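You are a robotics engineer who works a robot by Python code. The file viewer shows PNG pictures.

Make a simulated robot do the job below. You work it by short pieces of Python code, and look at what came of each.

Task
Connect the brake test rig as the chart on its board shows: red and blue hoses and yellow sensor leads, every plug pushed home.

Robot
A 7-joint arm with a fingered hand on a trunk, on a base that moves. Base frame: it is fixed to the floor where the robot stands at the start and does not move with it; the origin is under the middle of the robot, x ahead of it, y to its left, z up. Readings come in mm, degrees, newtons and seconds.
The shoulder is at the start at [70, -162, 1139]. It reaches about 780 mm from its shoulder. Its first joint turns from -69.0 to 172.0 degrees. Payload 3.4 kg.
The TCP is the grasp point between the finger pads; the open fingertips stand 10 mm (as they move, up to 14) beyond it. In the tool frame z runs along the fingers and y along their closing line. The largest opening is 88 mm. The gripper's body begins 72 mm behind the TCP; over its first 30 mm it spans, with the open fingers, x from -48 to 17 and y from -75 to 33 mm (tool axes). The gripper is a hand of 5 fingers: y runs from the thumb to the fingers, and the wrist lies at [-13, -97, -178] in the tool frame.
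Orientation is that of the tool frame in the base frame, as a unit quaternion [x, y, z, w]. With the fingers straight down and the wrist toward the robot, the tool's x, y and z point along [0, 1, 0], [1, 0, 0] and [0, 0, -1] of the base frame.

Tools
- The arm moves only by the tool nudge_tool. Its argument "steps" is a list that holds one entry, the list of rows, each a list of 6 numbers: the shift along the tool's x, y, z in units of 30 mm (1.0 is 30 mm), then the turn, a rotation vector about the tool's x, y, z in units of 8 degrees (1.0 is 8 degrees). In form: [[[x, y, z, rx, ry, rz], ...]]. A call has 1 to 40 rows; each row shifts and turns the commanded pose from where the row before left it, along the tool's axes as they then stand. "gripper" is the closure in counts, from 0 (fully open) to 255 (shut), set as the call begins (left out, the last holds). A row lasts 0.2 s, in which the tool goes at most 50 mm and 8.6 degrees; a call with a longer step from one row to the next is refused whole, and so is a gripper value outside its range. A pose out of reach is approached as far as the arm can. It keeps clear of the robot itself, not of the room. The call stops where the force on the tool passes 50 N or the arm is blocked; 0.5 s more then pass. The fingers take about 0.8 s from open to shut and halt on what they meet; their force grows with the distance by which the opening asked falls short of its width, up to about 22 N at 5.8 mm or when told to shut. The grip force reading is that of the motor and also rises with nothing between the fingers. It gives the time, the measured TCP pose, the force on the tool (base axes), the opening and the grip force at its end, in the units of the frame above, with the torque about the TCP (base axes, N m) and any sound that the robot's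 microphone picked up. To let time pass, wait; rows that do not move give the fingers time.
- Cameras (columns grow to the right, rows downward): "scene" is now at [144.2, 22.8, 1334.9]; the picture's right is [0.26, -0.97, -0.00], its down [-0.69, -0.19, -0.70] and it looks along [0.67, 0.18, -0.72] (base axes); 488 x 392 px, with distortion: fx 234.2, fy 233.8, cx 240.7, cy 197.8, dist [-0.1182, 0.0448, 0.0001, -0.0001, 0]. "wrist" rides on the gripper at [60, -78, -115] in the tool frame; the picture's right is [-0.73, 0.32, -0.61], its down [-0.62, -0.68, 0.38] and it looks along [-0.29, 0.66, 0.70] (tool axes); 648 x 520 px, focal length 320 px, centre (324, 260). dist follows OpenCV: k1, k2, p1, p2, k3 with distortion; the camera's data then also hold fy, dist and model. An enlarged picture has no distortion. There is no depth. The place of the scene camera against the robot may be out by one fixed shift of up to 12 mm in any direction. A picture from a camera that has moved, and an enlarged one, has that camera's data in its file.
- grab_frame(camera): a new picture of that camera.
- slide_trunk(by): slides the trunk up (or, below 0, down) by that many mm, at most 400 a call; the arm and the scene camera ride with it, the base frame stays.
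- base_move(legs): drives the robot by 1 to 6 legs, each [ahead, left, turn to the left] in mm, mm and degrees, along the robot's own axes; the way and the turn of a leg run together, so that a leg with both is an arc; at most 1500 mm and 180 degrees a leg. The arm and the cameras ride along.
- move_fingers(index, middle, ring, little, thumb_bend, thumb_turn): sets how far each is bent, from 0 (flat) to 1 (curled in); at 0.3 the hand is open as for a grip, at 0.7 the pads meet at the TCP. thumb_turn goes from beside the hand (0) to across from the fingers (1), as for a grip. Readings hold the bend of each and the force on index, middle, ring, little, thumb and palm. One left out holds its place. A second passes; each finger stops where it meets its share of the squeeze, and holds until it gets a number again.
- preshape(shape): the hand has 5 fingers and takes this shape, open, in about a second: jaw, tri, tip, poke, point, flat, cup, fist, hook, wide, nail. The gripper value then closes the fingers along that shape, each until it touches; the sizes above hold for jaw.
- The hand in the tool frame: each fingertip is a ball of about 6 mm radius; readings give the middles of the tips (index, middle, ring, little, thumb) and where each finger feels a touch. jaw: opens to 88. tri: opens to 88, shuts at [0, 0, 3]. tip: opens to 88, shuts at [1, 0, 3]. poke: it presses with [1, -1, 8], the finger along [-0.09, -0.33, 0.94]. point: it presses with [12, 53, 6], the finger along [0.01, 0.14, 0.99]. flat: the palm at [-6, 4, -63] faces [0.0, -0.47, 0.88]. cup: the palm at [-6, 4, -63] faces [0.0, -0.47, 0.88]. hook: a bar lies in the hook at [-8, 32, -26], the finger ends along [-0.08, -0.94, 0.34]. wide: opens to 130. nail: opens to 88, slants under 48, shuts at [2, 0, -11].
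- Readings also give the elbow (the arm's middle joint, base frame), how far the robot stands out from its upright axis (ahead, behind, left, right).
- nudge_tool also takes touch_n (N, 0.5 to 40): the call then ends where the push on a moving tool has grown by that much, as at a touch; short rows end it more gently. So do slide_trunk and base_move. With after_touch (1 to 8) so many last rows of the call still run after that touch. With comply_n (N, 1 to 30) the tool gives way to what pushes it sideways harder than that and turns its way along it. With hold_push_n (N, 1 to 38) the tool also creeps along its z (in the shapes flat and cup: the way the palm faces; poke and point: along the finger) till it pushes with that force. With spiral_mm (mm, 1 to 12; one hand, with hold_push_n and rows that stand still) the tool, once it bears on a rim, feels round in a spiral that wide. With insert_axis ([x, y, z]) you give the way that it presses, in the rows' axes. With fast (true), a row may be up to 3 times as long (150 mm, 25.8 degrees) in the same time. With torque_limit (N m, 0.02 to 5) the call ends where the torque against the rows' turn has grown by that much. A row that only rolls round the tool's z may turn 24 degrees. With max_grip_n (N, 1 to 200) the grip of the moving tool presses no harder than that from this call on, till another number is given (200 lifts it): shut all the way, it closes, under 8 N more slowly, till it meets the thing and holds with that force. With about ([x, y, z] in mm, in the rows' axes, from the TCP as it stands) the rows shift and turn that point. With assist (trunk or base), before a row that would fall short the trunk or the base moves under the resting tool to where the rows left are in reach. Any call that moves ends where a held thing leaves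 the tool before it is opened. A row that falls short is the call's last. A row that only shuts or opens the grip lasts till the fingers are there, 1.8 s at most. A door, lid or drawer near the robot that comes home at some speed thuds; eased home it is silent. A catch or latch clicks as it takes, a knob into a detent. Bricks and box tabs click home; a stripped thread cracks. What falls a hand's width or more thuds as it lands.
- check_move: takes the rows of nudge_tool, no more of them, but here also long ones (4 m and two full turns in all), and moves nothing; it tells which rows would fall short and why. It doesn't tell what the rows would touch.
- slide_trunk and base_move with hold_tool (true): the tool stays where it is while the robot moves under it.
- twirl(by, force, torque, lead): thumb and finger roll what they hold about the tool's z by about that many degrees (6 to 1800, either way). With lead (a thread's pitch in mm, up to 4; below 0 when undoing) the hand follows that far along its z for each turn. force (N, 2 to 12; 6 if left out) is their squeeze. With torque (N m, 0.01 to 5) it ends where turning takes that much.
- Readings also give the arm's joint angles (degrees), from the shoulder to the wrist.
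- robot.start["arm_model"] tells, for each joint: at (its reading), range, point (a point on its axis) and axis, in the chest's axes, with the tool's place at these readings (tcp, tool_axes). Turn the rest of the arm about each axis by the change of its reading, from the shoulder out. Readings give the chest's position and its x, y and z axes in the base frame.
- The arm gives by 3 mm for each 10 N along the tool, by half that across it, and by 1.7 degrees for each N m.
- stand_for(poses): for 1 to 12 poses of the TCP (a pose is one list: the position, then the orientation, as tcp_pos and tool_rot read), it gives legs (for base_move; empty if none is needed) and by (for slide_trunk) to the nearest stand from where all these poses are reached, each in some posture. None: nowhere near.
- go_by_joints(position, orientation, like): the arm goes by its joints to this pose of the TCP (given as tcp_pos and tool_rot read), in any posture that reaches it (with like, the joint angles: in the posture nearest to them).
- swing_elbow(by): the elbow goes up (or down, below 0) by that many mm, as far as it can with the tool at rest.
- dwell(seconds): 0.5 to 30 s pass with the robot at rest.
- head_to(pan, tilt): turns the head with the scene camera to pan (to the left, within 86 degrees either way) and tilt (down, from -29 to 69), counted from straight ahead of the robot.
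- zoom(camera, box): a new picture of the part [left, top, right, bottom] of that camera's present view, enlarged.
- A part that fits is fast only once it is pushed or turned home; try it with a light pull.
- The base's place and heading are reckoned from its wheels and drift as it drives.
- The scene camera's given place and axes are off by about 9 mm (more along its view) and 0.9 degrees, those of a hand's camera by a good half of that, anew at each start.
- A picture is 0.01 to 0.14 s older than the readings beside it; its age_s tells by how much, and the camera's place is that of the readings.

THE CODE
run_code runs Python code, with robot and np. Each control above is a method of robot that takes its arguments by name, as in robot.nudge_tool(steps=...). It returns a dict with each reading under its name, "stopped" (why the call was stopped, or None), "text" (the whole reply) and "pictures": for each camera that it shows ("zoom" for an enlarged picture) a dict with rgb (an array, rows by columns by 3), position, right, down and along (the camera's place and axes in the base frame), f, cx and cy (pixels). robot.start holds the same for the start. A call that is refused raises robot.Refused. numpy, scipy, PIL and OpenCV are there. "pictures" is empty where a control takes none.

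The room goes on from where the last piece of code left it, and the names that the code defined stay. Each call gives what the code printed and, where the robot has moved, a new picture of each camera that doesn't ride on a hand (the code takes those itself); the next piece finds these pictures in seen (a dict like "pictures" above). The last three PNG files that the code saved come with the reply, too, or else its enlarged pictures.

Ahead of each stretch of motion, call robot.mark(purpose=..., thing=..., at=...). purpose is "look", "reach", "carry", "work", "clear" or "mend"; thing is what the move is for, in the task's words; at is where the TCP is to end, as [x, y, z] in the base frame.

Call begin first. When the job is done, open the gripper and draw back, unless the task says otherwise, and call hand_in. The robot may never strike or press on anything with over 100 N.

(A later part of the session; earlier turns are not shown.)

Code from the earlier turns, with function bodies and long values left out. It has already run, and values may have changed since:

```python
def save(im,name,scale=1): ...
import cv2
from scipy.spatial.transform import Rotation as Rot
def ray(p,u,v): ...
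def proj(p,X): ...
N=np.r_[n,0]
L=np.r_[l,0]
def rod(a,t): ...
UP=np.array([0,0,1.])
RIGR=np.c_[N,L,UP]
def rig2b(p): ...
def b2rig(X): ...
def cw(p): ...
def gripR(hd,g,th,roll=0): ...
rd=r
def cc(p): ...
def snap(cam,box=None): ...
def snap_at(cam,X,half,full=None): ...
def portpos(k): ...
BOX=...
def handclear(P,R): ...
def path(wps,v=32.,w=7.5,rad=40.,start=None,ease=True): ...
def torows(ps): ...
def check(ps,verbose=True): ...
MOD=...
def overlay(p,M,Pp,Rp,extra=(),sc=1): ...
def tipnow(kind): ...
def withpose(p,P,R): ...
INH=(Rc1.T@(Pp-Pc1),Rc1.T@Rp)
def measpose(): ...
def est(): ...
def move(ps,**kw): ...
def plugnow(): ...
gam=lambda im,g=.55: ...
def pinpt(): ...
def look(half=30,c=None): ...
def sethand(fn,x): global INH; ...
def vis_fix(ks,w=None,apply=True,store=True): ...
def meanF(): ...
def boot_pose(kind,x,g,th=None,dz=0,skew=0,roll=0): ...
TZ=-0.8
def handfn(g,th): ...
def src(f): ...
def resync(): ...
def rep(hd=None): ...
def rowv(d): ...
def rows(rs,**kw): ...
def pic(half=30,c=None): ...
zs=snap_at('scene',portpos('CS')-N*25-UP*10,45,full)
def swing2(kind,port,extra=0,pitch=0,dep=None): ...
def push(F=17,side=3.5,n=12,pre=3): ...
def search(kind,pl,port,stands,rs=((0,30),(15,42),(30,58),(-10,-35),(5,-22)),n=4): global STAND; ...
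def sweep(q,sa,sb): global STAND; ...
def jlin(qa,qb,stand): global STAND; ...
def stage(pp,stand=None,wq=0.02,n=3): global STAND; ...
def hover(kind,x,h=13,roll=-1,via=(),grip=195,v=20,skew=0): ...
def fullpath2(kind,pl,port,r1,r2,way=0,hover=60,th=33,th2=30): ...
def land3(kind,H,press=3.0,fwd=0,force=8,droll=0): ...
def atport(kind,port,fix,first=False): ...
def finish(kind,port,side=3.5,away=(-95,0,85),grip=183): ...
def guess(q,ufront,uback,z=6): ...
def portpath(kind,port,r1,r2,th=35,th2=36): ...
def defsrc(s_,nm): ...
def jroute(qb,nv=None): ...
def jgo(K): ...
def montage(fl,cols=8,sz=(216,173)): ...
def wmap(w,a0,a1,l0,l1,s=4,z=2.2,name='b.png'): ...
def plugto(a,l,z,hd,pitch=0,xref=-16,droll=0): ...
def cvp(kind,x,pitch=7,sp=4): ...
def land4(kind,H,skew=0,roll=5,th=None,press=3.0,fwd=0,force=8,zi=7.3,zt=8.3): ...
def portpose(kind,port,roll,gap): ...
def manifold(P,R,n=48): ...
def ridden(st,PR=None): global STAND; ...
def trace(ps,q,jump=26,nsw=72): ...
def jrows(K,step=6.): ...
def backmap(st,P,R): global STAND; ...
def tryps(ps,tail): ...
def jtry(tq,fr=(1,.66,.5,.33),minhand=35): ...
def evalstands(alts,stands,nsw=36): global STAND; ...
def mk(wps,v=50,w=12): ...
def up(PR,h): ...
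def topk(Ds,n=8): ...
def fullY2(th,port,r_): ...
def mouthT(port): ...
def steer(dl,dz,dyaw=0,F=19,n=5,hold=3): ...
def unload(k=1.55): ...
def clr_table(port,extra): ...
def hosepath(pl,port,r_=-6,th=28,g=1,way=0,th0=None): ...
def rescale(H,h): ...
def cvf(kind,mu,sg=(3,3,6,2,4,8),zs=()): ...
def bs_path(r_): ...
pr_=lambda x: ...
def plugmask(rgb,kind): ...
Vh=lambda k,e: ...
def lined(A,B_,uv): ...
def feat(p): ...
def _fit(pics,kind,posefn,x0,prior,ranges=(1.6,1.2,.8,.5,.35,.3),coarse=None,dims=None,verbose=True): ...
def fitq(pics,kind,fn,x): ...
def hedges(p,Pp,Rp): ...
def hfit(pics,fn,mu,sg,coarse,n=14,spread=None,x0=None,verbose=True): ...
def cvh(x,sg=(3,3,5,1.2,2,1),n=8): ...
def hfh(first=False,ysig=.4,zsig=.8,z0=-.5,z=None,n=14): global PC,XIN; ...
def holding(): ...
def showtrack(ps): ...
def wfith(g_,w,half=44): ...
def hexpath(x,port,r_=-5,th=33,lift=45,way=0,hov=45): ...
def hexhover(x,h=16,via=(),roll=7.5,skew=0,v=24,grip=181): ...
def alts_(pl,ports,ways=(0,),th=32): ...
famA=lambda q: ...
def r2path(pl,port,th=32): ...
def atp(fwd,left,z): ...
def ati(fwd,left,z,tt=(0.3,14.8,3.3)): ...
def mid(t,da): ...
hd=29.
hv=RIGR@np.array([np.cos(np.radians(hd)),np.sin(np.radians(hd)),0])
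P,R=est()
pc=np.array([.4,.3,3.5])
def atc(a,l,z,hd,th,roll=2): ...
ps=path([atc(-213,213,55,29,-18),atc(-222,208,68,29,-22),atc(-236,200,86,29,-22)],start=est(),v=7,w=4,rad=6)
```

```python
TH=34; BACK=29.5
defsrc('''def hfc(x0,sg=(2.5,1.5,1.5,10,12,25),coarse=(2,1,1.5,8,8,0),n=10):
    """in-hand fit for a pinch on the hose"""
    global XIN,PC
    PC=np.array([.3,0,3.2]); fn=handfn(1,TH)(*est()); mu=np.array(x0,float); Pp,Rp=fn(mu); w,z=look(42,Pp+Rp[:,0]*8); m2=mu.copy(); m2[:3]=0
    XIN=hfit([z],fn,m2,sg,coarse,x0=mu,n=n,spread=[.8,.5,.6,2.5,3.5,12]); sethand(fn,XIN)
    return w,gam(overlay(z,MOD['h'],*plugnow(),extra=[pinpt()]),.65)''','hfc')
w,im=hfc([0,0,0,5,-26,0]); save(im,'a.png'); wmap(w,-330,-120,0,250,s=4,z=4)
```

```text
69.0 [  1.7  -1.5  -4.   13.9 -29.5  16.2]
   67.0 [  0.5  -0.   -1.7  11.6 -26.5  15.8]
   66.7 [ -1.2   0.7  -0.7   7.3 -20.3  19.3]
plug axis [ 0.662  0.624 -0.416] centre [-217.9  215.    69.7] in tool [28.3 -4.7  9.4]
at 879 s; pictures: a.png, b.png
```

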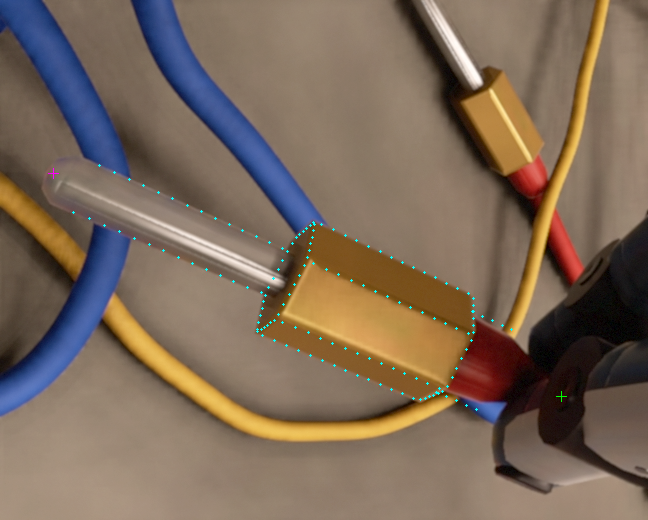

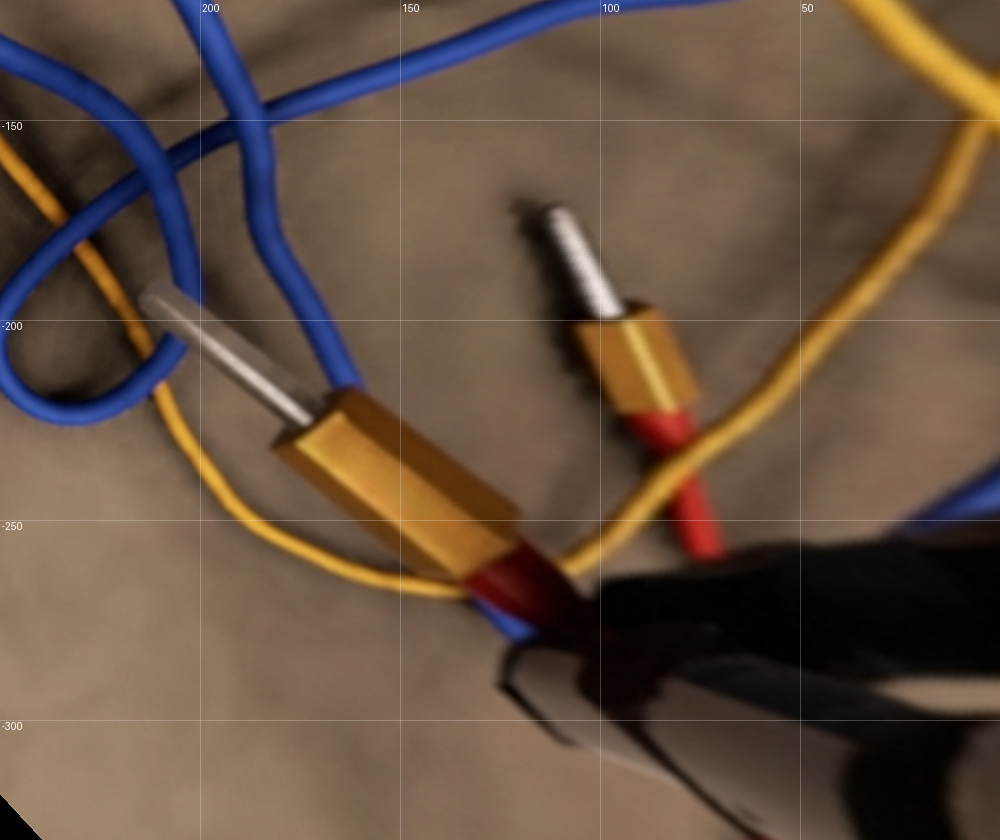

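```python
XIN=np.array([.5,0,-1.7,11.6,-26.5,15.8]); sethand(handfn(1,TH)(*est()),XIN)
robot.mark(purpose='carry',thing='red hose plug to BOMBA P',at=(portpos('P')-N*85).tolist())
Pt,Rt=aimtip('P',16,yaw=0,pitch=0,roll=-2); print(np.degrees(np.arctan2(Rt[:,2]@N,-Rt[:,2]@UP)))
wp=[plugto(-215,175,150,30,pitch=12,xref=-29.5),plugto(-140,75,208,10,pitch=2,xref=-29.5),(Pt,Rt)]
ps=path(wp,start=est(),v=20,w=5.5,rad=35); full=path(wp+[(Pt+N*28,Rt)],start=est(),v=25,w=9,ease=False)
check(full); showtrack(full)
if check(ps):
    move(ps); rep(); w=withpose(snap('wrist'),*est()); vis_fix(['P'],w,store=False); w,im=hfc(XIN,n=6); print(tipnow('h')-b2rig(portpos('P'))); save(np.hstack([gam(w['rgb'],.8),im]),'a.png')
```

```text
plug axis [ 0.657  0.589 -0.47 ] centre [-217.6  215.8   70.5] in tool [28.6 -5.3  8.4]
6.9208559067114335
13 rows; hand clearance 30.7 | every row is in reach
margin 29 [[76, 10, 115, 112, -87, -41, 2], [90, 25, 108, 111, -88, -42, 4], [105, 40, 104, 94, -113, -36, 30], [93, 50, 105, 63, -132, -48, 67]]
16 rows; hand clearance 45.5 | every row is in reach
meas-plan [ 3.1  0.3 -0.5] 0.34 t 882.6 tcp(rig) [-83.3  31.2 216.3] F(rig) [-0.8  0.4 -0.6] w 0.0 gf 6.5 ff [0.0, 0.0, 0.0, 0.0, 0.9, 0.1] q [85, 45, 101, 74, -114, -50, 54]
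   > touch: [-, -, -, -, [6.5, -4.1, 5.6]]
  tip 0 [4.  7.1 3.9] z 214.23000000000002 touch(along,left,up) None f 0.0
  tip 4 [ 2.1 -7.1  3.4] z 214.02 touch(along,left,up) [ 4.  -3.8 -1.5] f 0.9
  hole P off(l,z) [-3.31 -3.58] r 3.78 40
  fix [ 0.81  0.92 -0.37]
   35.0 [ -2.7   0.8  -0.6   5.9 -16.   28.5]
   34.8 [ -1.6   0.1  -0.2   5.3 -12.9  28.4]
   31.2 [ -0.8   0.2   0.1   4.3 -11.1  24.1]
plug axis [ 0.979 -0.08  -0.186] centre [-56.5  30.1 208.2] in tool [25.6 -3.7 11.2]
[-15.88   -3.212 -11.704]
at 883 s; pictures: scene, a.png
```

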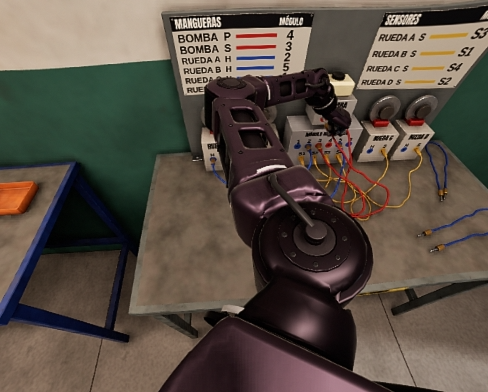

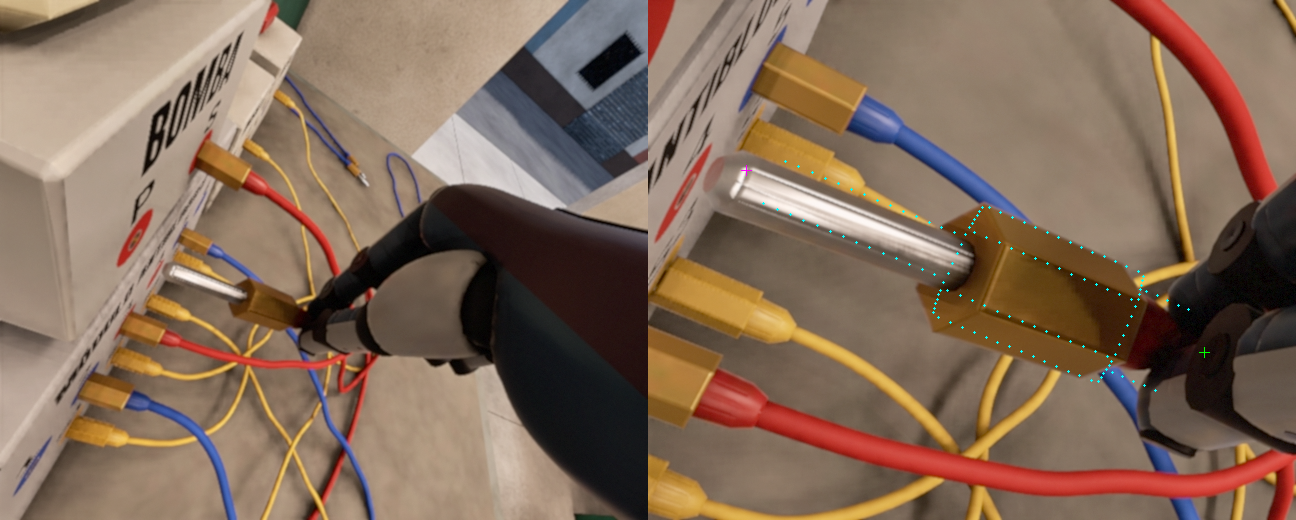

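```python
defsrc('''def hfm(starts,sg=(2.5,1.5,1.5,12,14,40),ranges=(2.2,1.4,.8,.5,.35),fix=None):
    global XIN,PC
    PC=np.array([.3,0,3.2]); fn=handfn(1,TH)(*est()); Pp,Rp=fn(np.array(starts[0],float)); w,z=look(42,Pp+Rp[:,0]*8); out=[]; t0=time.time()
    for s_ in starts:
        mu=np.array(s_,float); m2=mu.copy(); m2[:3]=[0,0,-1]
        x=_fit([z],'h',fn,mu,lambda x:np.tile((np.array(x)-m2)/np.array(sg)*2/4,16),ranges=ranges); out.append((fitq([z],'h',fn,x)-np.sum(((x-m2)/np.array(sg))**2),x))
    out.sort(key=lambda t:-t[0])
    for s_,x in out[:3]: print('  ',round(s_,1),x.round(1))
    XIN=out[0][1]
    if fix: vis_fix(fix,w,store=False); z=withpose(z,*est())
    sethand(handfn(1,TH)(*est()),XIN); print('  dt',round(time.time()-t0,2))
    return w,gam(overlay(z,MOD['h'],*plugnow(),extra=[pinpt()]),.65)''','hfm')
w,im=hfm([[0,0,-1,yw,pt,r_] for yw,pt in ((24,-44),(20,-38),(28,-52),(17,-33)) for r_ in (0,20,40)]); print(tipnow('h')-b2rig(portpos('P'))); save(np.hstack([gam(w['rgb'],.8),im]),'a.png')
```

```text
61.7 [  3.3  -1.5  -3.4  26.9 -39.5  22.2]
   61.6 [  3.3  -1.5  -3.4  26.9 -39.5  22.5]
   61.6 [  3.3  -1.5  -3.4  27.  -39.5  22.4]
plug axis [0.949 0.194 0.247] centre [-53.8  35.1 215.9] in tool [28.4 -8.8  3.6]
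  dt 1.85
[-14.387  13.151  13.961]
at 883 s; pictures: a.png
```

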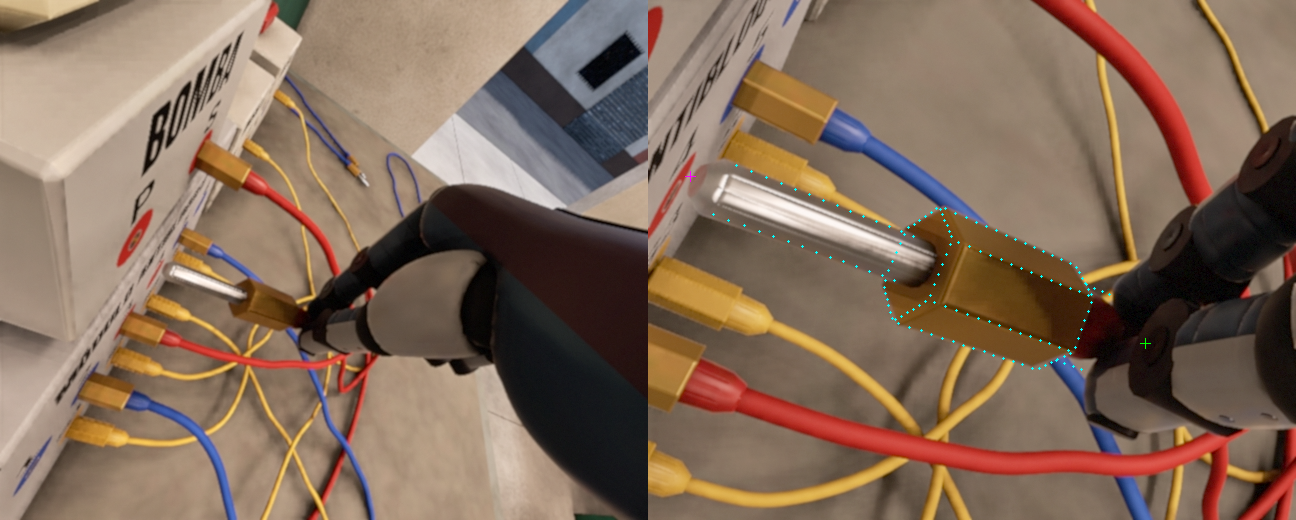

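```python
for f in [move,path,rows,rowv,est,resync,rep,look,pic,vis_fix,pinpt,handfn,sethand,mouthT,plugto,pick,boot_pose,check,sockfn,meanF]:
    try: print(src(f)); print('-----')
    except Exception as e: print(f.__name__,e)
w=snap('wrist'); s=snap('scene')
save(gam(w['rgb'],.8),'a.png'); save(gam(s['rgb'],.8),'b.png')
save(pic(50,portpos('P')-N*25),'c.png')
print(b2rig(est()[0]), tipnow('h')-b2rig(portpos('P')), MOD['h'])
```

```text
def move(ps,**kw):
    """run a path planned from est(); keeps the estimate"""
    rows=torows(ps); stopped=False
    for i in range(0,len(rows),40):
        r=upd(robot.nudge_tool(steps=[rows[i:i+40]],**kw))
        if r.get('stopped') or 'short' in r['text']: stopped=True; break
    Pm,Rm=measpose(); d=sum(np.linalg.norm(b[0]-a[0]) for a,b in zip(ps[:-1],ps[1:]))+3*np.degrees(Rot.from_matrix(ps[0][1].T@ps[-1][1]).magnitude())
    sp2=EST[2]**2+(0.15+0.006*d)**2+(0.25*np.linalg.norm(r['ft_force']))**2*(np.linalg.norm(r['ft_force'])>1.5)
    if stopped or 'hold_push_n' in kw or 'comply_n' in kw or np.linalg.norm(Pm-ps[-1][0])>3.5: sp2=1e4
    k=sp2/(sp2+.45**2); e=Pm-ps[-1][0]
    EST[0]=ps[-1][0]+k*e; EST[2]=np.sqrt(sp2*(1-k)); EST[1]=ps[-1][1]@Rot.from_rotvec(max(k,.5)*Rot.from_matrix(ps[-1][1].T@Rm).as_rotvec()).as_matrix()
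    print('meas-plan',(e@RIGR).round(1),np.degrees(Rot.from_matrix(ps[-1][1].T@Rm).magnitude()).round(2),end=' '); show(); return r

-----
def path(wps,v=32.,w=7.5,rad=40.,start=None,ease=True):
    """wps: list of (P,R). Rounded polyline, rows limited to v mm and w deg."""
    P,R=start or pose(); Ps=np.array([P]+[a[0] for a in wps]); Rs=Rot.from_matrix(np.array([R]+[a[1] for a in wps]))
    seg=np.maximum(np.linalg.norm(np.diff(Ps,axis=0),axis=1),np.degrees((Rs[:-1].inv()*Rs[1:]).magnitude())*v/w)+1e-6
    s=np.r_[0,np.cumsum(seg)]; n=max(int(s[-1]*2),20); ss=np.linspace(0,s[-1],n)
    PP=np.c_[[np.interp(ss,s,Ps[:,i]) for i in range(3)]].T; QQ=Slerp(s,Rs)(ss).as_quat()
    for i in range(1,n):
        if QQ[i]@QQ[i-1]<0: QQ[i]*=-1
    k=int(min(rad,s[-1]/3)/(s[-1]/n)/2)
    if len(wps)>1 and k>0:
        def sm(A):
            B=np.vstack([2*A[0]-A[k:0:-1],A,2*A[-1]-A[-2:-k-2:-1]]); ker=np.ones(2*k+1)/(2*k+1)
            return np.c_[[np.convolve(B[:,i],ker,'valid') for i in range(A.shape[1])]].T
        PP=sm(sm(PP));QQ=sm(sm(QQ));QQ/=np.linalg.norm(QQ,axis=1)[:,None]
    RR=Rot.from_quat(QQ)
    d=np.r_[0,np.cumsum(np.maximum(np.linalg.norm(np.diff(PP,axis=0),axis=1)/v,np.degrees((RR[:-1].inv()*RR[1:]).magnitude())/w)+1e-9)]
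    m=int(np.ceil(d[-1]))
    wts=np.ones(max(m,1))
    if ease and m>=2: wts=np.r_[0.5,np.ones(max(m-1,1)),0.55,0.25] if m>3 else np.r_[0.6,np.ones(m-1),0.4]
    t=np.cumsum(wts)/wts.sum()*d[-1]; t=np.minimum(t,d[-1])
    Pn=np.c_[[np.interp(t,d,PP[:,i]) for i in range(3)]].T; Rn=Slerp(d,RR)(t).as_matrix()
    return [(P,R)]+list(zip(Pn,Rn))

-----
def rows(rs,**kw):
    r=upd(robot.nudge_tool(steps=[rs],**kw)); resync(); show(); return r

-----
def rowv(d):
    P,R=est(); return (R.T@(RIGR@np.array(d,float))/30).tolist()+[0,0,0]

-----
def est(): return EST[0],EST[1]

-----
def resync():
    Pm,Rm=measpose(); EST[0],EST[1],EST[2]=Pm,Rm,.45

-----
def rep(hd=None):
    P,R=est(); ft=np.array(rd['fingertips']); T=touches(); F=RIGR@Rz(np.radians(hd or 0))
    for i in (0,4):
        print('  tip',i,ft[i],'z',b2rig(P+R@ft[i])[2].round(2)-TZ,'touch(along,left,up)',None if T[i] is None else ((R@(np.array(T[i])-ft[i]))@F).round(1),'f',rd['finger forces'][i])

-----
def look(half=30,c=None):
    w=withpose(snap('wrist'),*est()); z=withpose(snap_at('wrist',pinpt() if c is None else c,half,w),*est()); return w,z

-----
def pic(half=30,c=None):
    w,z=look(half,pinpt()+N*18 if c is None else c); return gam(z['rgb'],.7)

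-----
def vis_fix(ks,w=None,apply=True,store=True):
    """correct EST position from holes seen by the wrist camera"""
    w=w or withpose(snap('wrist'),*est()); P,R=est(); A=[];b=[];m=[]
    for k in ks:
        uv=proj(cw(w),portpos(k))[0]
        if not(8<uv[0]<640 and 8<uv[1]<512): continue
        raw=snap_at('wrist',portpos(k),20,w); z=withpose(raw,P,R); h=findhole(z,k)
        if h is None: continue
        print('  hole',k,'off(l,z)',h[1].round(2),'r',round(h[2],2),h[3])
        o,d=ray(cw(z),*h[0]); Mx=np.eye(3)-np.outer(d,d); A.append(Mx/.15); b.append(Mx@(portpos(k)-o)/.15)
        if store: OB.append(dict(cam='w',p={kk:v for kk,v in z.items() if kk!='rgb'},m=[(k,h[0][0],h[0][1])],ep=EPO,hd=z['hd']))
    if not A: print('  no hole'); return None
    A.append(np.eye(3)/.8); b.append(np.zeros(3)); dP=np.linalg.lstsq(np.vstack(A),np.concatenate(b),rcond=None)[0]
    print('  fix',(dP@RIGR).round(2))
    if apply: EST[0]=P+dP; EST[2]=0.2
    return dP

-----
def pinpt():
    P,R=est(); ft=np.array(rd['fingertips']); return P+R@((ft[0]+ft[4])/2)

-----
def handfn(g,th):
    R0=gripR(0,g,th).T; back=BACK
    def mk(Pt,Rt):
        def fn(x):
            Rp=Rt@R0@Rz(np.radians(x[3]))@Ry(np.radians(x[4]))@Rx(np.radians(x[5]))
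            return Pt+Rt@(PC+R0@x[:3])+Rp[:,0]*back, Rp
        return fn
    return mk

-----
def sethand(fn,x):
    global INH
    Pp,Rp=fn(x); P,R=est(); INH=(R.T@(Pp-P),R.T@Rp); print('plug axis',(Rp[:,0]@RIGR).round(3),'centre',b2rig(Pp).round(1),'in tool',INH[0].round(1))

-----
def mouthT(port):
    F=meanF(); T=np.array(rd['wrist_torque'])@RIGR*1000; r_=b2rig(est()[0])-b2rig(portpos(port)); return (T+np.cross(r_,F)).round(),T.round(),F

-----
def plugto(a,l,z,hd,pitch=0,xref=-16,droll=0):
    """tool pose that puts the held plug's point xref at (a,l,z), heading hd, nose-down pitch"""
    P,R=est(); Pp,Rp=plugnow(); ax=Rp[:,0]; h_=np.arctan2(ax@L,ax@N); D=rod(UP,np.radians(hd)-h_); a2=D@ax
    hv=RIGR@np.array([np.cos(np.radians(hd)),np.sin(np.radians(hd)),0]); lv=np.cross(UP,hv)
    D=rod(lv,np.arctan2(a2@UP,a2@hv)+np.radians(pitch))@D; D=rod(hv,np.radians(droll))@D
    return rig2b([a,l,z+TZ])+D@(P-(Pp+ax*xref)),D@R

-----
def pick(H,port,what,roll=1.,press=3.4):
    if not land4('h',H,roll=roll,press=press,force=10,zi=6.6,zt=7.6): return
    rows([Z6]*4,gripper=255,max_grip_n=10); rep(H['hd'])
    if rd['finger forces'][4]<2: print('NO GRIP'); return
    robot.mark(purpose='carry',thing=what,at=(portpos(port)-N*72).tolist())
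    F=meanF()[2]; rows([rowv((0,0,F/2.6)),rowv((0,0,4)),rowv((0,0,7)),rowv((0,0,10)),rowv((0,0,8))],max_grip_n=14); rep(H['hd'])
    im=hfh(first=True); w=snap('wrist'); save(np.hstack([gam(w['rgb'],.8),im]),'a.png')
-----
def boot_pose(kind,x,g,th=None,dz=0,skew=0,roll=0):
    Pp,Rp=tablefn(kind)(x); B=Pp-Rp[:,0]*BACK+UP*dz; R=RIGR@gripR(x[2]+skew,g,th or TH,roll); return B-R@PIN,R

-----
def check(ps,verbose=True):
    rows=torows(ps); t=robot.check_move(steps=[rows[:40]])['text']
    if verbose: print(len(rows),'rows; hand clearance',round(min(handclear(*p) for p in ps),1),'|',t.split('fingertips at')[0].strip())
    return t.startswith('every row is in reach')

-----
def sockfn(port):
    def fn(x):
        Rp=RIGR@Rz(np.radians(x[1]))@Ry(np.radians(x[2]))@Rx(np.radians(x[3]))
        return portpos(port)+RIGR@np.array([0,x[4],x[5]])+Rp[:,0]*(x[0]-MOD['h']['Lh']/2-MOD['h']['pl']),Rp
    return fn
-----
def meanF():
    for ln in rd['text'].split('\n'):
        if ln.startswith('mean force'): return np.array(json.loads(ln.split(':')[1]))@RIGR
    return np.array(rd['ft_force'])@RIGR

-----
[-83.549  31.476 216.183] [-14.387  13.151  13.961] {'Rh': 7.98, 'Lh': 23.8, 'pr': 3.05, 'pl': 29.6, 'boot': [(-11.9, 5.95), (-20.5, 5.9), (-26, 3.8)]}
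at 883 s; pictures: a.png, b.png, c.png
```

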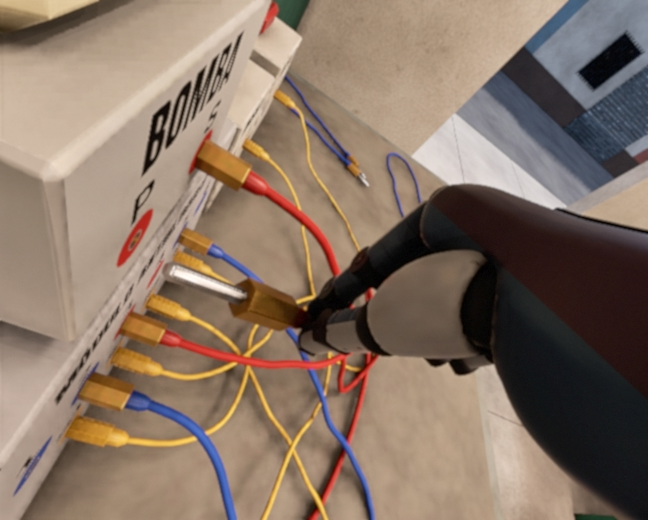

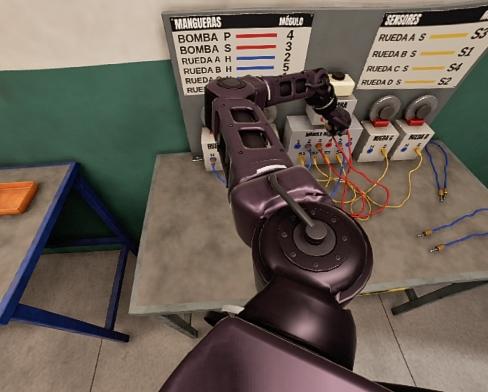

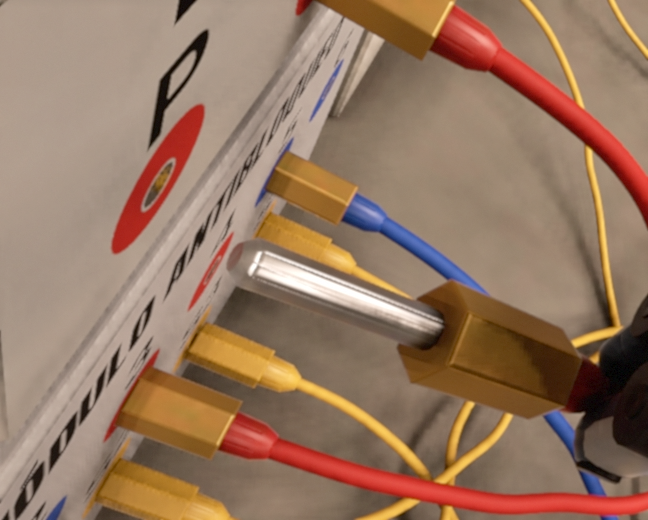

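```python
P,R=est()
for yaw,pit in [(11,-14),(4,-10),(2,-7),(0,-4),(0,0)]:
    Pn,Rn=aimtip('P',5,yaw,pit)
    th=np.degrees(np.arctan2(Rn[:,2]@N,-Rn[:,2]@UP)); yw=np.degrees(np.arctan2(Rn[:,1]@N,-Rn[:,1]@L))
    cam=b2rig(Pn+Rn@np.array([60,-78,-115.]))
    print(yaw,pit,b2rig(Pn).round(1),'th',round(th,1),'yaw',round(yw,1),'clear',round(handclear(Pn,Rn),1),round(handclear(Pn+N*20,Rn),1),'cam',cam.round())
    check(path([(Pn,Rn),(Pn+N*20,Rn)],start=(P,R),v=6))
print(rd['fingertips'],rd['finger forces'],rd['opening'] if 'opening' in rd else rd.keys())
print(BOX)
```

```text
11 -14 [-74.3  19.  202.6] th 6.5 yaw -10.6 clear 26.2 14.0 cam [-14.  91. 321.]
9 rows; hand clearance 14.0 | every row is in reach
4 -10 [-75.6  27.5 207.5] th 2.1 yaw -17.4 clear 30.4 25.0 cam [  1.  93. 321.]
8 rows; hand clearance 25.0 | every row is in reach
2 -7 [-75.8  30.  211.2] th -1.1 yaw -19.3 clear 29.7 24.8 cam [  9.  93. 320.]
7 rows; hand clearance 24.8 | every row is in reach
0 -4 [-75.8  32.4 214.9] th -4.2 yaw -21.0 clear 28.6 20.9 cam [ 16.  92. 319.]
8 rows; hand clearance 20.9 | every row is in reach
0 0 [-75.4  32.4 219.8] th -8.2 yaw -20.6 clear 28.6 16.8 cam [ 24.  92. 317.]
8 rows; hand clearance 16.8 | every row is in reach
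[[4.0, 7.1, 3.9], [-7.2, -1.7, -49.1], [-20.8, -4.2, -55.5], [-30.8, -5.4, -58.1], [2.1, -7.1, 3.4]] [0.0, 0.0, 0.0, 0.0, 0.9, 0.1] dict_keys(['stopped', 'text', 'time_s', 'tcp_pos', 'tool_rot', 'ft_force', 'wrist_torque', 'width', 'grasp_force', 'shape', 'bend', 'finger forces', 'fingertips', 'touch', 'joint angles', 'elbow', "joints allow a turn about the tool's z of", 'trunk travel left (down, up)', 'robot x, y, heading', 'stands out', 'chest position', 'chest axes', 'head pan, tilt', 'pictures'])
[((0, -129, 0), (100, 129, 167)), ((0, -66, 188), (100, 66, 278)), ((15, -55, 278), (100, 55, 340)), ((0, 171, 0), (100, 438, 136)), ((0, -438, 0), (100, -171, 136)), ((25, 171, 136), (100, 438, 260)), ((25, -438, 136), (100, -171, 260)), ((95, -480, 0), (130, 480, 530)), ((-500, -650, -60), (140, 650, 0)), ((-48, 344.5, 50.5), (0, 359.5, 65.5)), ((-48, -32.5, 30.5), (0, -17.5, 45.5)), ((-48, -265.5, 50.5), (0, -250.5, 65.5)), ((-48, -82.5, 30.5), (0, -67.5, 45.5)), ((-48, -415.5, 50.5), (0, -400.5, 65.5)), ((-48, 17.5, 30.5), (0, 32.5, 45.5)), ((-48, 67.5, 30.5), (0, 82.5, 45.5)), ((-48, 194.5, 50.5), (0, 209.5, 65.5)), ((-52, 52.5, 90.5), (0, 67.5, 105.5)), ((-52, 400.5, 50.5), (0, 415.5, 65.5)), ((-52, 250.5, 50.5), (0, 265.5, 65.5)), ((-52, -67.5, 90.5), (0, -52.5, 105.5)), ((-52, 12.5, 90.5), (0, 27.5, 105.5)), ((-52, -37.5, 203.5), (0, -22.5, 218.5))]
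at 883 s; pictures: scene
```

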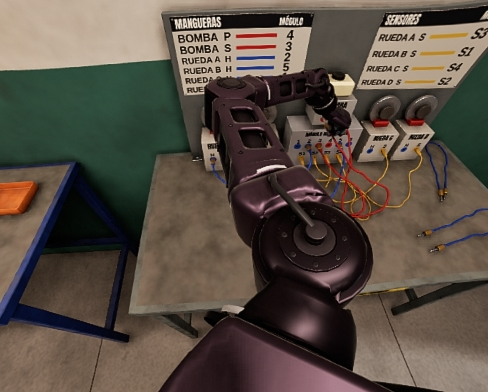

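```python
Pn,Rn=aimtip('P',7,3,-7)
robot.mark(purpose='carry',thing='red hose plug to BOMBA P',at=Pn.tolist())
ps=path([(Pn,Rn)],start=est(),v=6,w=3)
move(ps,touch_n=3); rep()
w,im=hfm([XIN],fix=['P'])
e=tipnow('h')-b2rig(portpos('P')); ax=plugnow()[1][:,0]@RIGR
print(e.round(1),np.degrees(np.arctan2(ax[1],ax[0])).round(1),np.degrees(np.arcsin(ax[2])).round(1))
save(np.hstack([gam(w['rgb'],.8),im]),'a.png')
```

```text
meas-plan [-2.1 -0.2  1.8] 0.07 t 884.3 tcp(rig) [-80.   27.5 212.7] F(rig) [ 0.5 -0.  -1. ] w 0.0 gf 7.0 ff [0.1, 0.1, 0.0, 0.0, 1.0, 0.0] q [77, 51, 100, 56, -122, -67, 71]
   > touch: [-, -, -, -, [5.7, -4.3, 6.0]]
  tip 0 [4.  7.1 3.9] z 209.62 touch(along,left,up) None f 0.1
  tip 4 [ 2.1 -7.1  3.4] z 208.97 touch(along,left,up) [ 2.5 -4.  -2.3] f 1.0
   58.4 [  4.1  -1.9  -3.6  30.4 -41.5  18.3]
  no hole
plug axis [0.982 0.089 0.164] centre [-49.   28.2 208.7] in tool [28.4 -9.2  3. ]
  dt 1.13
[-8.3  1.9  3.3] 5.2 9.5
at 884 s; pictures: scene, a.png
```

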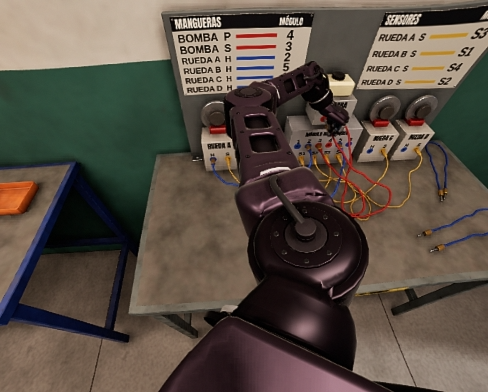

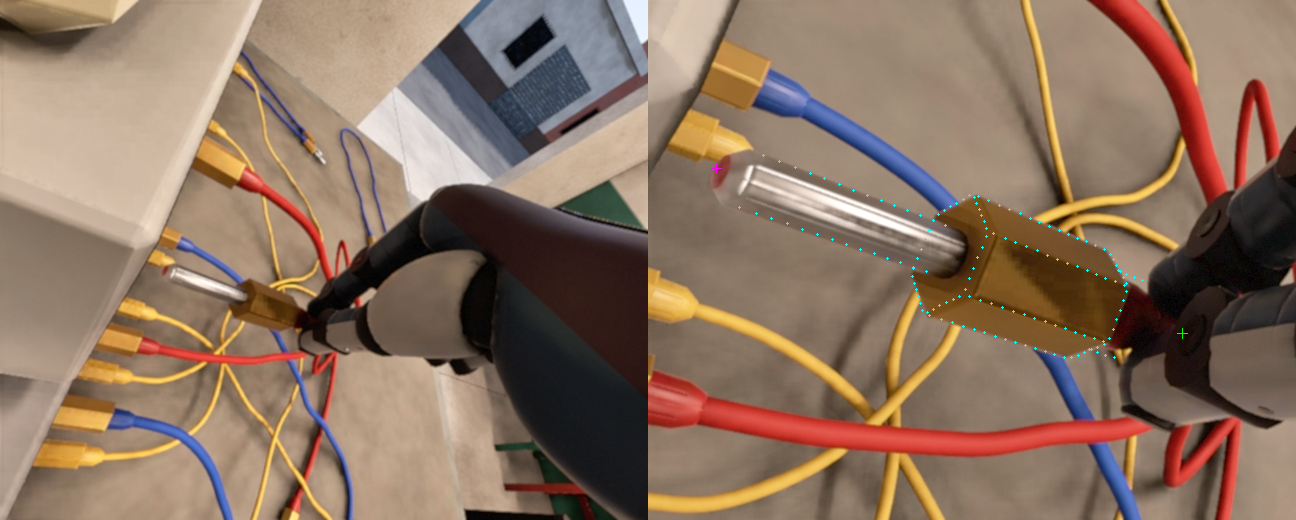

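```python
s=snap('scene'); z=snap_at('scene',portpos('P')-N*20,70,s)
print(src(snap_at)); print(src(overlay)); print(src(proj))
print(b2rig(np.array(s['position'])))
save(gam(z['rgb'],.7),'a.png')
w,zz=look(22,portpos('P')-N*10)
save(gam(overlay(zz,MOD['h'],*plugnow(),extra=[portpos('P')]),.7),'b.png')
```

```text
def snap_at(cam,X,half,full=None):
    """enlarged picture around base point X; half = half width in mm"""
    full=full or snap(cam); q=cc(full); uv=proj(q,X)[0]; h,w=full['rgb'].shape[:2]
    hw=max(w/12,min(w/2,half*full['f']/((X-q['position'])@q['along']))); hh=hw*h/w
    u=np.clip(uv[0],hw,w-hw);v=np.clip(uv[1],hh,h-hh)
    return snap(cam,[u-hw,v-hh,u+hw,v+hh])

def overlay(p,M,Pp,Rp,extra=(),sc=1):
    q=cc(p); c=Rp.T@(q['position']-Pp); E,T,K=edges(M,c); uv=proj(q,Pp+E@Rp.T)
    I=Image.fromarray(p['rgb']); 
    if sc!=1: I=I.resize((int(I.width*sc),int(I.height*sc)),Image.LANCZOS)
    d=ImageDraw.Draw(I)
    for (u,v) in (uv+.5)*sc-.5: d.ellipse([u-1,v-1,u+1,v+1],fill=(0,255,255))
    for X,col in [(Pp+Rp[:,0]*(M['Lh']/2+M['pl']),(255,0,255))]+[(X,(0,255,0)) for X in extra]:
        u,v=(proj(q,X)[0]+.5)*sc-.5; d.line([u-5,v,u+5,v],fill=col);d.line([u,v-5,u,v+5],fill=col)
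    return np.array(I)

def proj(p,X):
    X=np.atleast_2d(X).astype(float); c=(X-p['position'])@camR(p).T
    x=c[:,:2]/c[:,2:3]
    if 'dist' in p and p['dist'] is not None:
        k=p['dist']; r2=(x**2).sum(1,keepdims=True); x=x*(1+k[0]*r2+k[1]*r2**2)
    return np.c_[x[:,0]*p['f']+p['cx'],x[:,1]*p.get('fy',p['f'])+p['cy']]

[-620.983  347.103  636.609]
at 884 s; pictures: a.png, b.png
```

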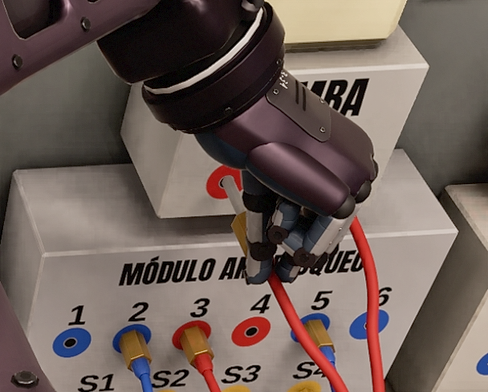

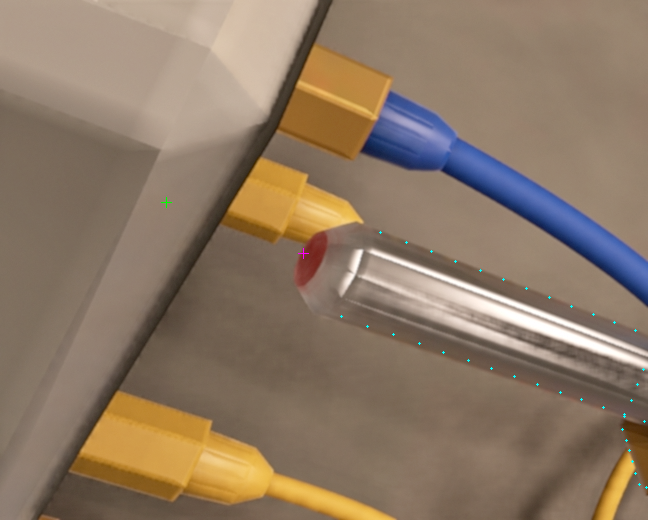

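```python
z=snap_at('scene',portpos('P')-N*5,30,s)
q=cc(z); print(z['rgb'].shape, q['f'])
for k in ['P','1','4','6']: print(k,proj(q,portpos(k))[0].round(1))
tipb=rig2b(tipnow('h')); print('tip',proj(q,tipb)[0].round(1))
uv=proj(q,portpos('P'))[0].astype(int); u0,v0=uv[0]-50,uv[1]-45
crop=cv2.resize(gam(z['rgb'],.8)[v0:v0+100,u0:u0+110],None,fx=8,fy=8,interpolation=cv2.INTER_CUBIC); print(u0,v0)
save(crop,'a.png')
```

```text
(392, 488, 3) 1287.7535358836367
P [234.2 196.8]
1 [ 78.8 356.8]
4 [259.1 345.7]
6 [378.2 338.4]
tip [236.9 200.3]
184 151
at 884 s; pictures: a.png
```

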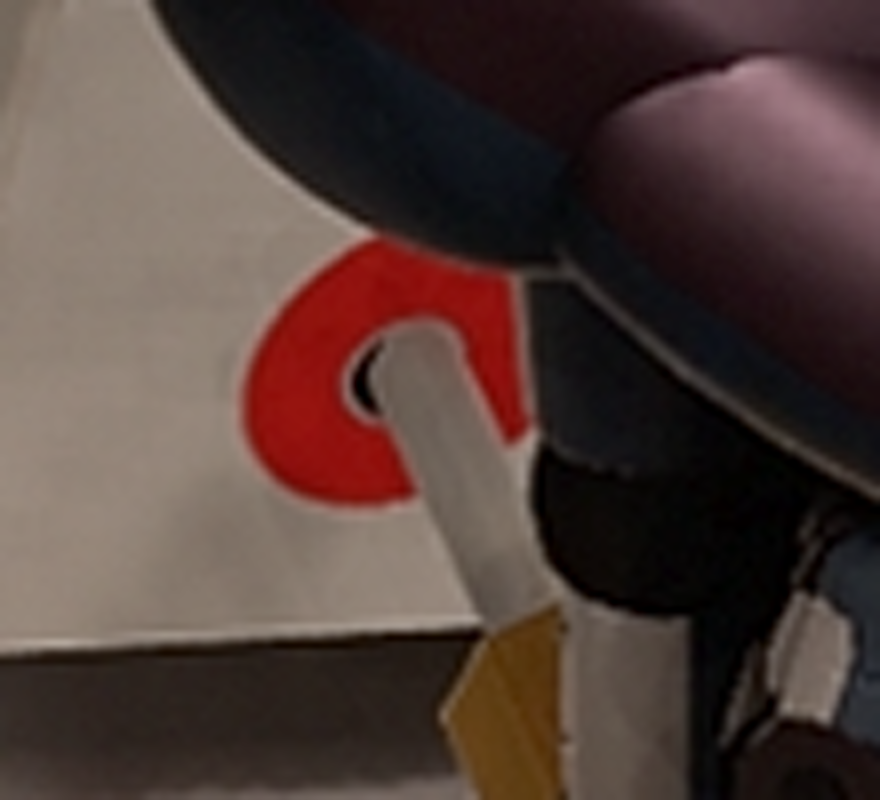

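```python
def tri2(r1,r2,s1=1,s2=1):
    A=[];b=[]
    for (o,d),s_ in ((r1,s1),(r2,s2)):
        Mx=np.eye(3)-np.outer(d,d); A.append(Mx/s_); b.append(Mx@o/s_)
    X=np.linalg.lstsq(np.vstack(A),np.concatenate(b),rcond=None)[0]
    return X,[np.linalg.norm(np.cross(X-o,d)) for o,d in (r1,r2)]
uvP=proj(q,portpos('P'))[0]
for tp in [(405,338),(408,350)]:
    uvt=uvP+(np.array(tp)-np.array([400,368]))/8
    X,res=tri2(ray(q,*uvt),ray(cw(zz),308,260),1,.5)
    print((b2rig(X)-b2rig(portpos('P'))).round(1),np.round(res,1))
# pin base
Pp,Rp=plugnow(); pb=Pp+Rp[:,0]*11.9; print('pin base pred crop',((proj(q,pb)[0]-uvP)*8+[400,368]).round())
for dt in (0,2,4,6):
    o=cw(zz)['position']; X=tipb+(o-tipb)/np.linalg.norm(o-tipb)*dt; X2=pb+(o-pb)/np.linalg.norm(o-pb)*dt; print(dt,((proj(q,X)[0]-uvP)*8+[400,368]).round(),((proj(q,X2)[0]-uvP)*8+[400,368]).round(),(b2rig(X)-b2rig(portpos('P'))).round(1))
print(b2rig(est()[0]),b2rig(measpose()[0]))
```

```text
[-8.1  4.9  8.1] [0.3 0.1]
[-8.2  4.4  7.1] [0.2 0.1]
pin base pred crop [564. 696.]
0 [422. 396.] [564. 696.] [-8.3  1.9  3.3]
2 [415. 374.] [555. 671.] [-8.1  2.9  5. ]
4 [408. 352.] [547. 646.] [-7.9  3.9  6.8]
6 [400. 330.] [538. 621.] [-7.7  4.8  8.5]
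[-78.852  28.605 212.108] [-79.886  28.489 213.022]
at 884 s; pictures: none, as the robot has not moved
```

```python
ims=[]
o=cw(zz)['position']; dr=(o-Pp)/np.linalg.norm(o-Pp)
for dt in (0,4.5):
    im=overlay(z,MOD['h'],Pp+dr*dt,Rp,extra=[portpos('P')],sc=6)
    ims.append(gam(im[v0*6+100:(v0+135)*6,u0*6+100:(u0+110)*6],.7))
save(np.hstack(ims),'a.png')
```

```text
at 884 s; pictures: a.png
```

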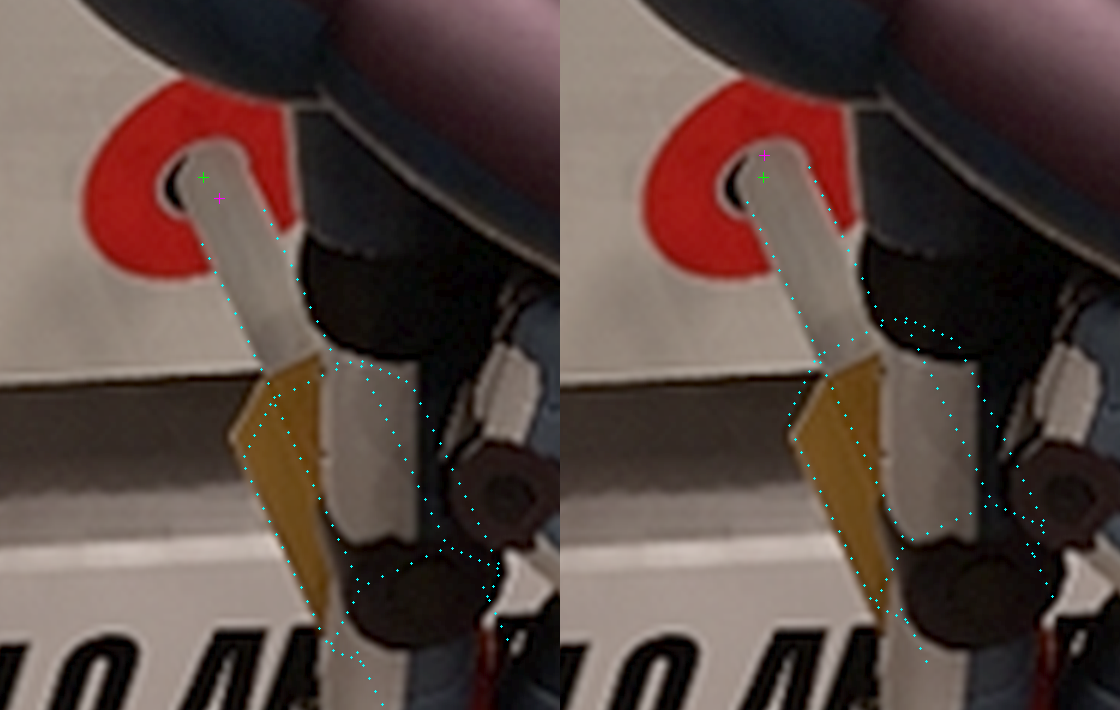

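```python
def setplug2(tip,base):
    global INH
    Pp,Rp=plugnow(); ax=(tip-base)/np.linalg.norm(tip-base); v=np.cross(Rp[:,0],ax); Rn=Rot.from_rotvec(v).as_matrix()@Rp
    P,R=est(); INH=(R.T@(tip-ax*41.5-P),R.T@Rn); a_=ax@RIGR; print('yaw',np.degrees(np.arctan2(a_[1],a_[0])).round(1),'nose-up',np.degrees(np.arcsin(a_[2])).round(1))
ur=lambda X:(o-X)/np.linalg.norm(o-X)
setplug2(tipb+ur(tipb)*3.9,pb+ur(pb)*2.2)
Pn,Rn=aimtip('P',4.5,2,-4)
print(b2rig(Pn),handclear(Pn,Rn),handclear(Pn+N*18,Rn))
ps=path([(Pn,Rn)],start=est(),v=4,w=2.5)
if check(ps+[(Pn+N*18,Rn)]):
    move(ps,touch_n=3); rep()
def two(port,sc=6):
    global zz,zs
    s=snap('scene'); zs=snap_at('scene',portpos(port)-N*5,30,s); w,zz=look(30,portpos(port)-N*22)
    uv=proj(cc(zs),portpos(port))[0].astype(int); u0,v0=uv[0]-35,uv[1]-22
    a=gam(overlay(zs,MOD['h'],*plugnow(),extra=[portpos(port)],sc=sc)[v0*sc:v0*sc+520,u0*sc:u0*sc+520],.7)
    b=gam(overlay(zz,MOD['h'],*plugnow(),extra=[portpos(port)]),.7); save(np.hstack([a,b]),'a.png'); print('tip-port',(tipnow('h')-b2rig(portpos(port))).round(1))
two('P')
```

```text
yaw 7.0 nose-up 12.5
[-75.886  30.97  216.026] 23.88540983948036 16.44975665213039
7 rows; hand clearance 16.4 | would fall short: row 7 (row 7: joint 5, 6 at its end (1 is at the shoulder); short by 18.0 mm and 0.0 degrees; no clear posture reaches the last pose from here; it does with the base 0.0 mm ahead and -100.0 to the left; it does with the tool turned by [18.0, -24.0, 0.0] degrees about the base axes; with assist the robot looks for a place from which the rows are in reach)
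tip-port [-7.9  3.8  6.7]
at 884 s; pictures: scene, a.png
```

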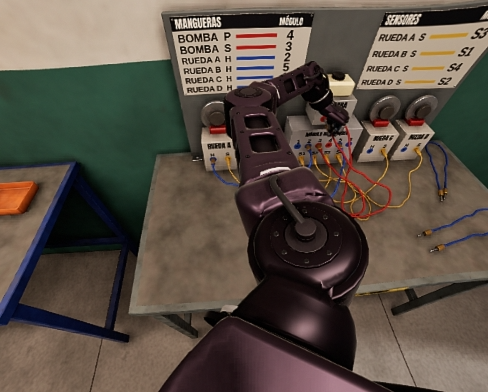

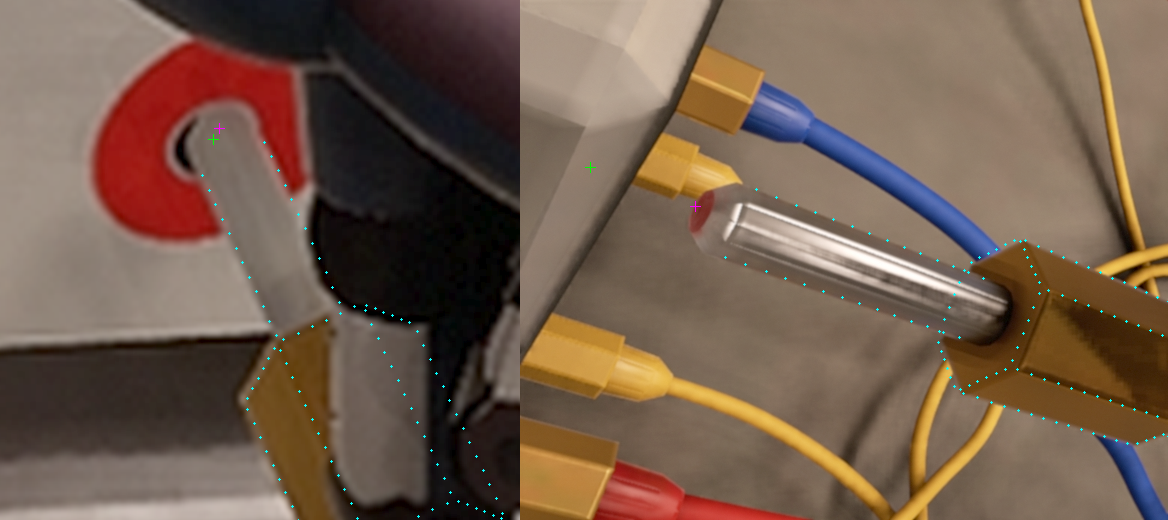

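```python
P,R=est(); print('roll now',np.degrees(np.arctan2(-(R[:,1]@UP),-(R[:,1]@L))), [j['range'] for j in robot.start['arm_model']['joints']] if 'joints' in robot.start['arm_model'] else robot.start['arm_model'].keys())
for yaw,pit in [(2,-4),(4,-6),(4,-8),(7,-8),(2,-9),(7,-12)]:
    for dr_ in (-12,0,12):
        Pn,Rn=aimtip('P',4.5,yaw,pit); tip=portpos('P')-N*4.5; ax=Rn@INH[1][:,0]; D=rod(ax,np.radians(dr_)); Pn=tip+D@(Pn-tip); Rn=D@Rn
        Pe=rig2b([b2rig(Pn)[0]+17,30,211.])
        ps=path([(Pn,Rn),(Pn+N*8,Rn),(Pe,Rn)],start=est(),v=4,w=2.5,rad=0)
        t=robot.check_move(steps=[torows(ps)[:40]])['text']
        print(yaw,pit,dr_,round(handclear(Pe,Rn),1),t[:110].replace('\n',' '))
```

```text
roll now -4.8182220847311985 dict_keys(['at', 'range', 'point', 'axis', 'slides', 'tcp', 'tool_axes'])
2 -4 -12 17.1 would fall short: row 9, 10, 11 (row 9: joint 5, 6 at its end (1 is at the shoulder); short by 3.0 mm and 0.0 
2 -4 0 17.4 would fall short: row 6, 7, 8, 9 (row 6: joint 5, 6 at its end (1 is at the shoulder); short by 3.0 mm and 0.0
2 -4 12 1.4 would fall short: row 9, 11 (row 9: joint 5, 6 at its end (1 is at the shoulder); short by 6.0 mm and 0.0 degr
4 -6 -12 20.9 every row is in reach fingertips at the last pose, as now bent (base frame): [[653.0, 209.0, 1089.0], [645.0, 
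4 -6 0 20.8 every row is in reach fingertips at the last pose, as now bent (base frame): [[653.0, 209.0, 1088.0], [648.0, 
4 -6 12 4.5 would fall short: row 8, 9 (row 8: joint 5, 6 at its end (1 is at the shoulder); short by 4.0 mm and 0.0 degre
4 -8 -12 22.5 every row is in reach fingertips at the last pose, as now bent (base frame): [[653.0, 208.0, 1090.0], [644.0, 
4 -8 0 22.7 every row is in reach fingertips at the last pose, as now bent (base frame): [[653.0, 209.0, 1088.0], [647.0, 
4 -8 12 4.2 every row is in reach fingertips at the last pose, as now bent (base frame): [[653.0, 210.0, 1086.0], [650.0, 
7 -8 -12 24.4 every row is in reach fingertips at the last pose, as now bent (base frame): [[653.0, 209.0, 1089.0], [643.0, 
7 -8 0 23.9 every row is in reach fingertips at the last pose, as now bent (base frame): [[654.0, 210.0, 1088.0], [647.0, 
7 -8 12 8.8 every row is in reach fingertips at the last pose, as now bent (base frame): [[654.0, 211.0, 1086.0], [651.0, 
2 -9 -12 22.0 every row is in reach fingertips at the last pose, as now bent (base frame): [[653.0, 209.0, 1089.0], [644.0, 
2 -9 0 22.6 every row is in reach fingertips at the last pose, as now bent (base frame): [[653.0, 209.0, 1088.0], [646.0, 
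2 -9 12 1.0 would fall short: row 10 (row 10: joint 5, 6 at its end (1 is at the shoulder); short by 4.0 mm and 0.0 degree
7 -12 -12 27.5 every row is in reach fingertips at the last pose, as now bent (base frame): [[654.0, 209.0, 1089.0], [640.0, 
7 -12 0 27.5 every row is in reach fingertips at the last pose, as now bent (base frame): [[654.0, 210.0, 1088.0], [644.0, 
7 -12 12 8.3 every row is in reach fingertips at the last pose, as now bent (base frame): [[654.0, 211.0, 1086.0], [647.0,
at 884 s; pictures: scene
```

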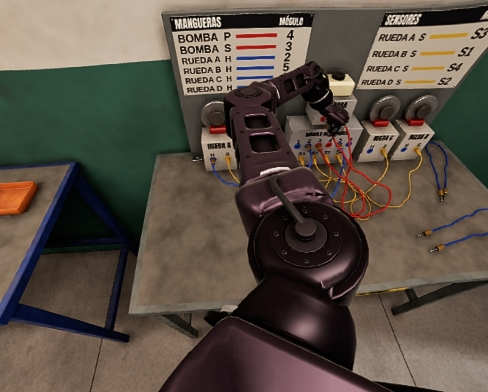

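```python
Pn,Rn=aimtip('P',4,5,-7.5)
robot.mark(purpose='carry',thing='red hose plug to BOMBA P',at=Pn.tolist())
ps=path([(Pn,Rn)],start=est(),v=4,w=2.5)
if check(ps+[(Pn+N*18,Rn)]):
    move(ps,touch_n=3); rep()
two('P')
```

```text
5 rows; hand clearance 21.2 | every row is in reach
meas-plan [-1.  -1.5  0.3] 0.23 t 885.7 tcp(rig) [-76.8  25.4 212. ] F(rig) [-0.7  0.2  0. ] w 0.0 gf 6.1 ff [0.0, 0.1, 0.0, 0.1, 1.0, 0.1] q [74, 56, 100, 43, -125, -76, 76]
   > touch: [-, -, -, -, [5.5, -4.1, 6.1]]
  tip 0 [4.  7.1 3.9] z 209.31 touch(along,left,up) None f 0.0
  tip 4 [ 2.1 -7.1  3.4] z 208.26000000000002 touch(along,left,up) [ 1.9 -4.2 -2.6] f 1.0
tip-port [-4.5 -0.6  0.1]
at 886 s; pictures: scene, a.png
```

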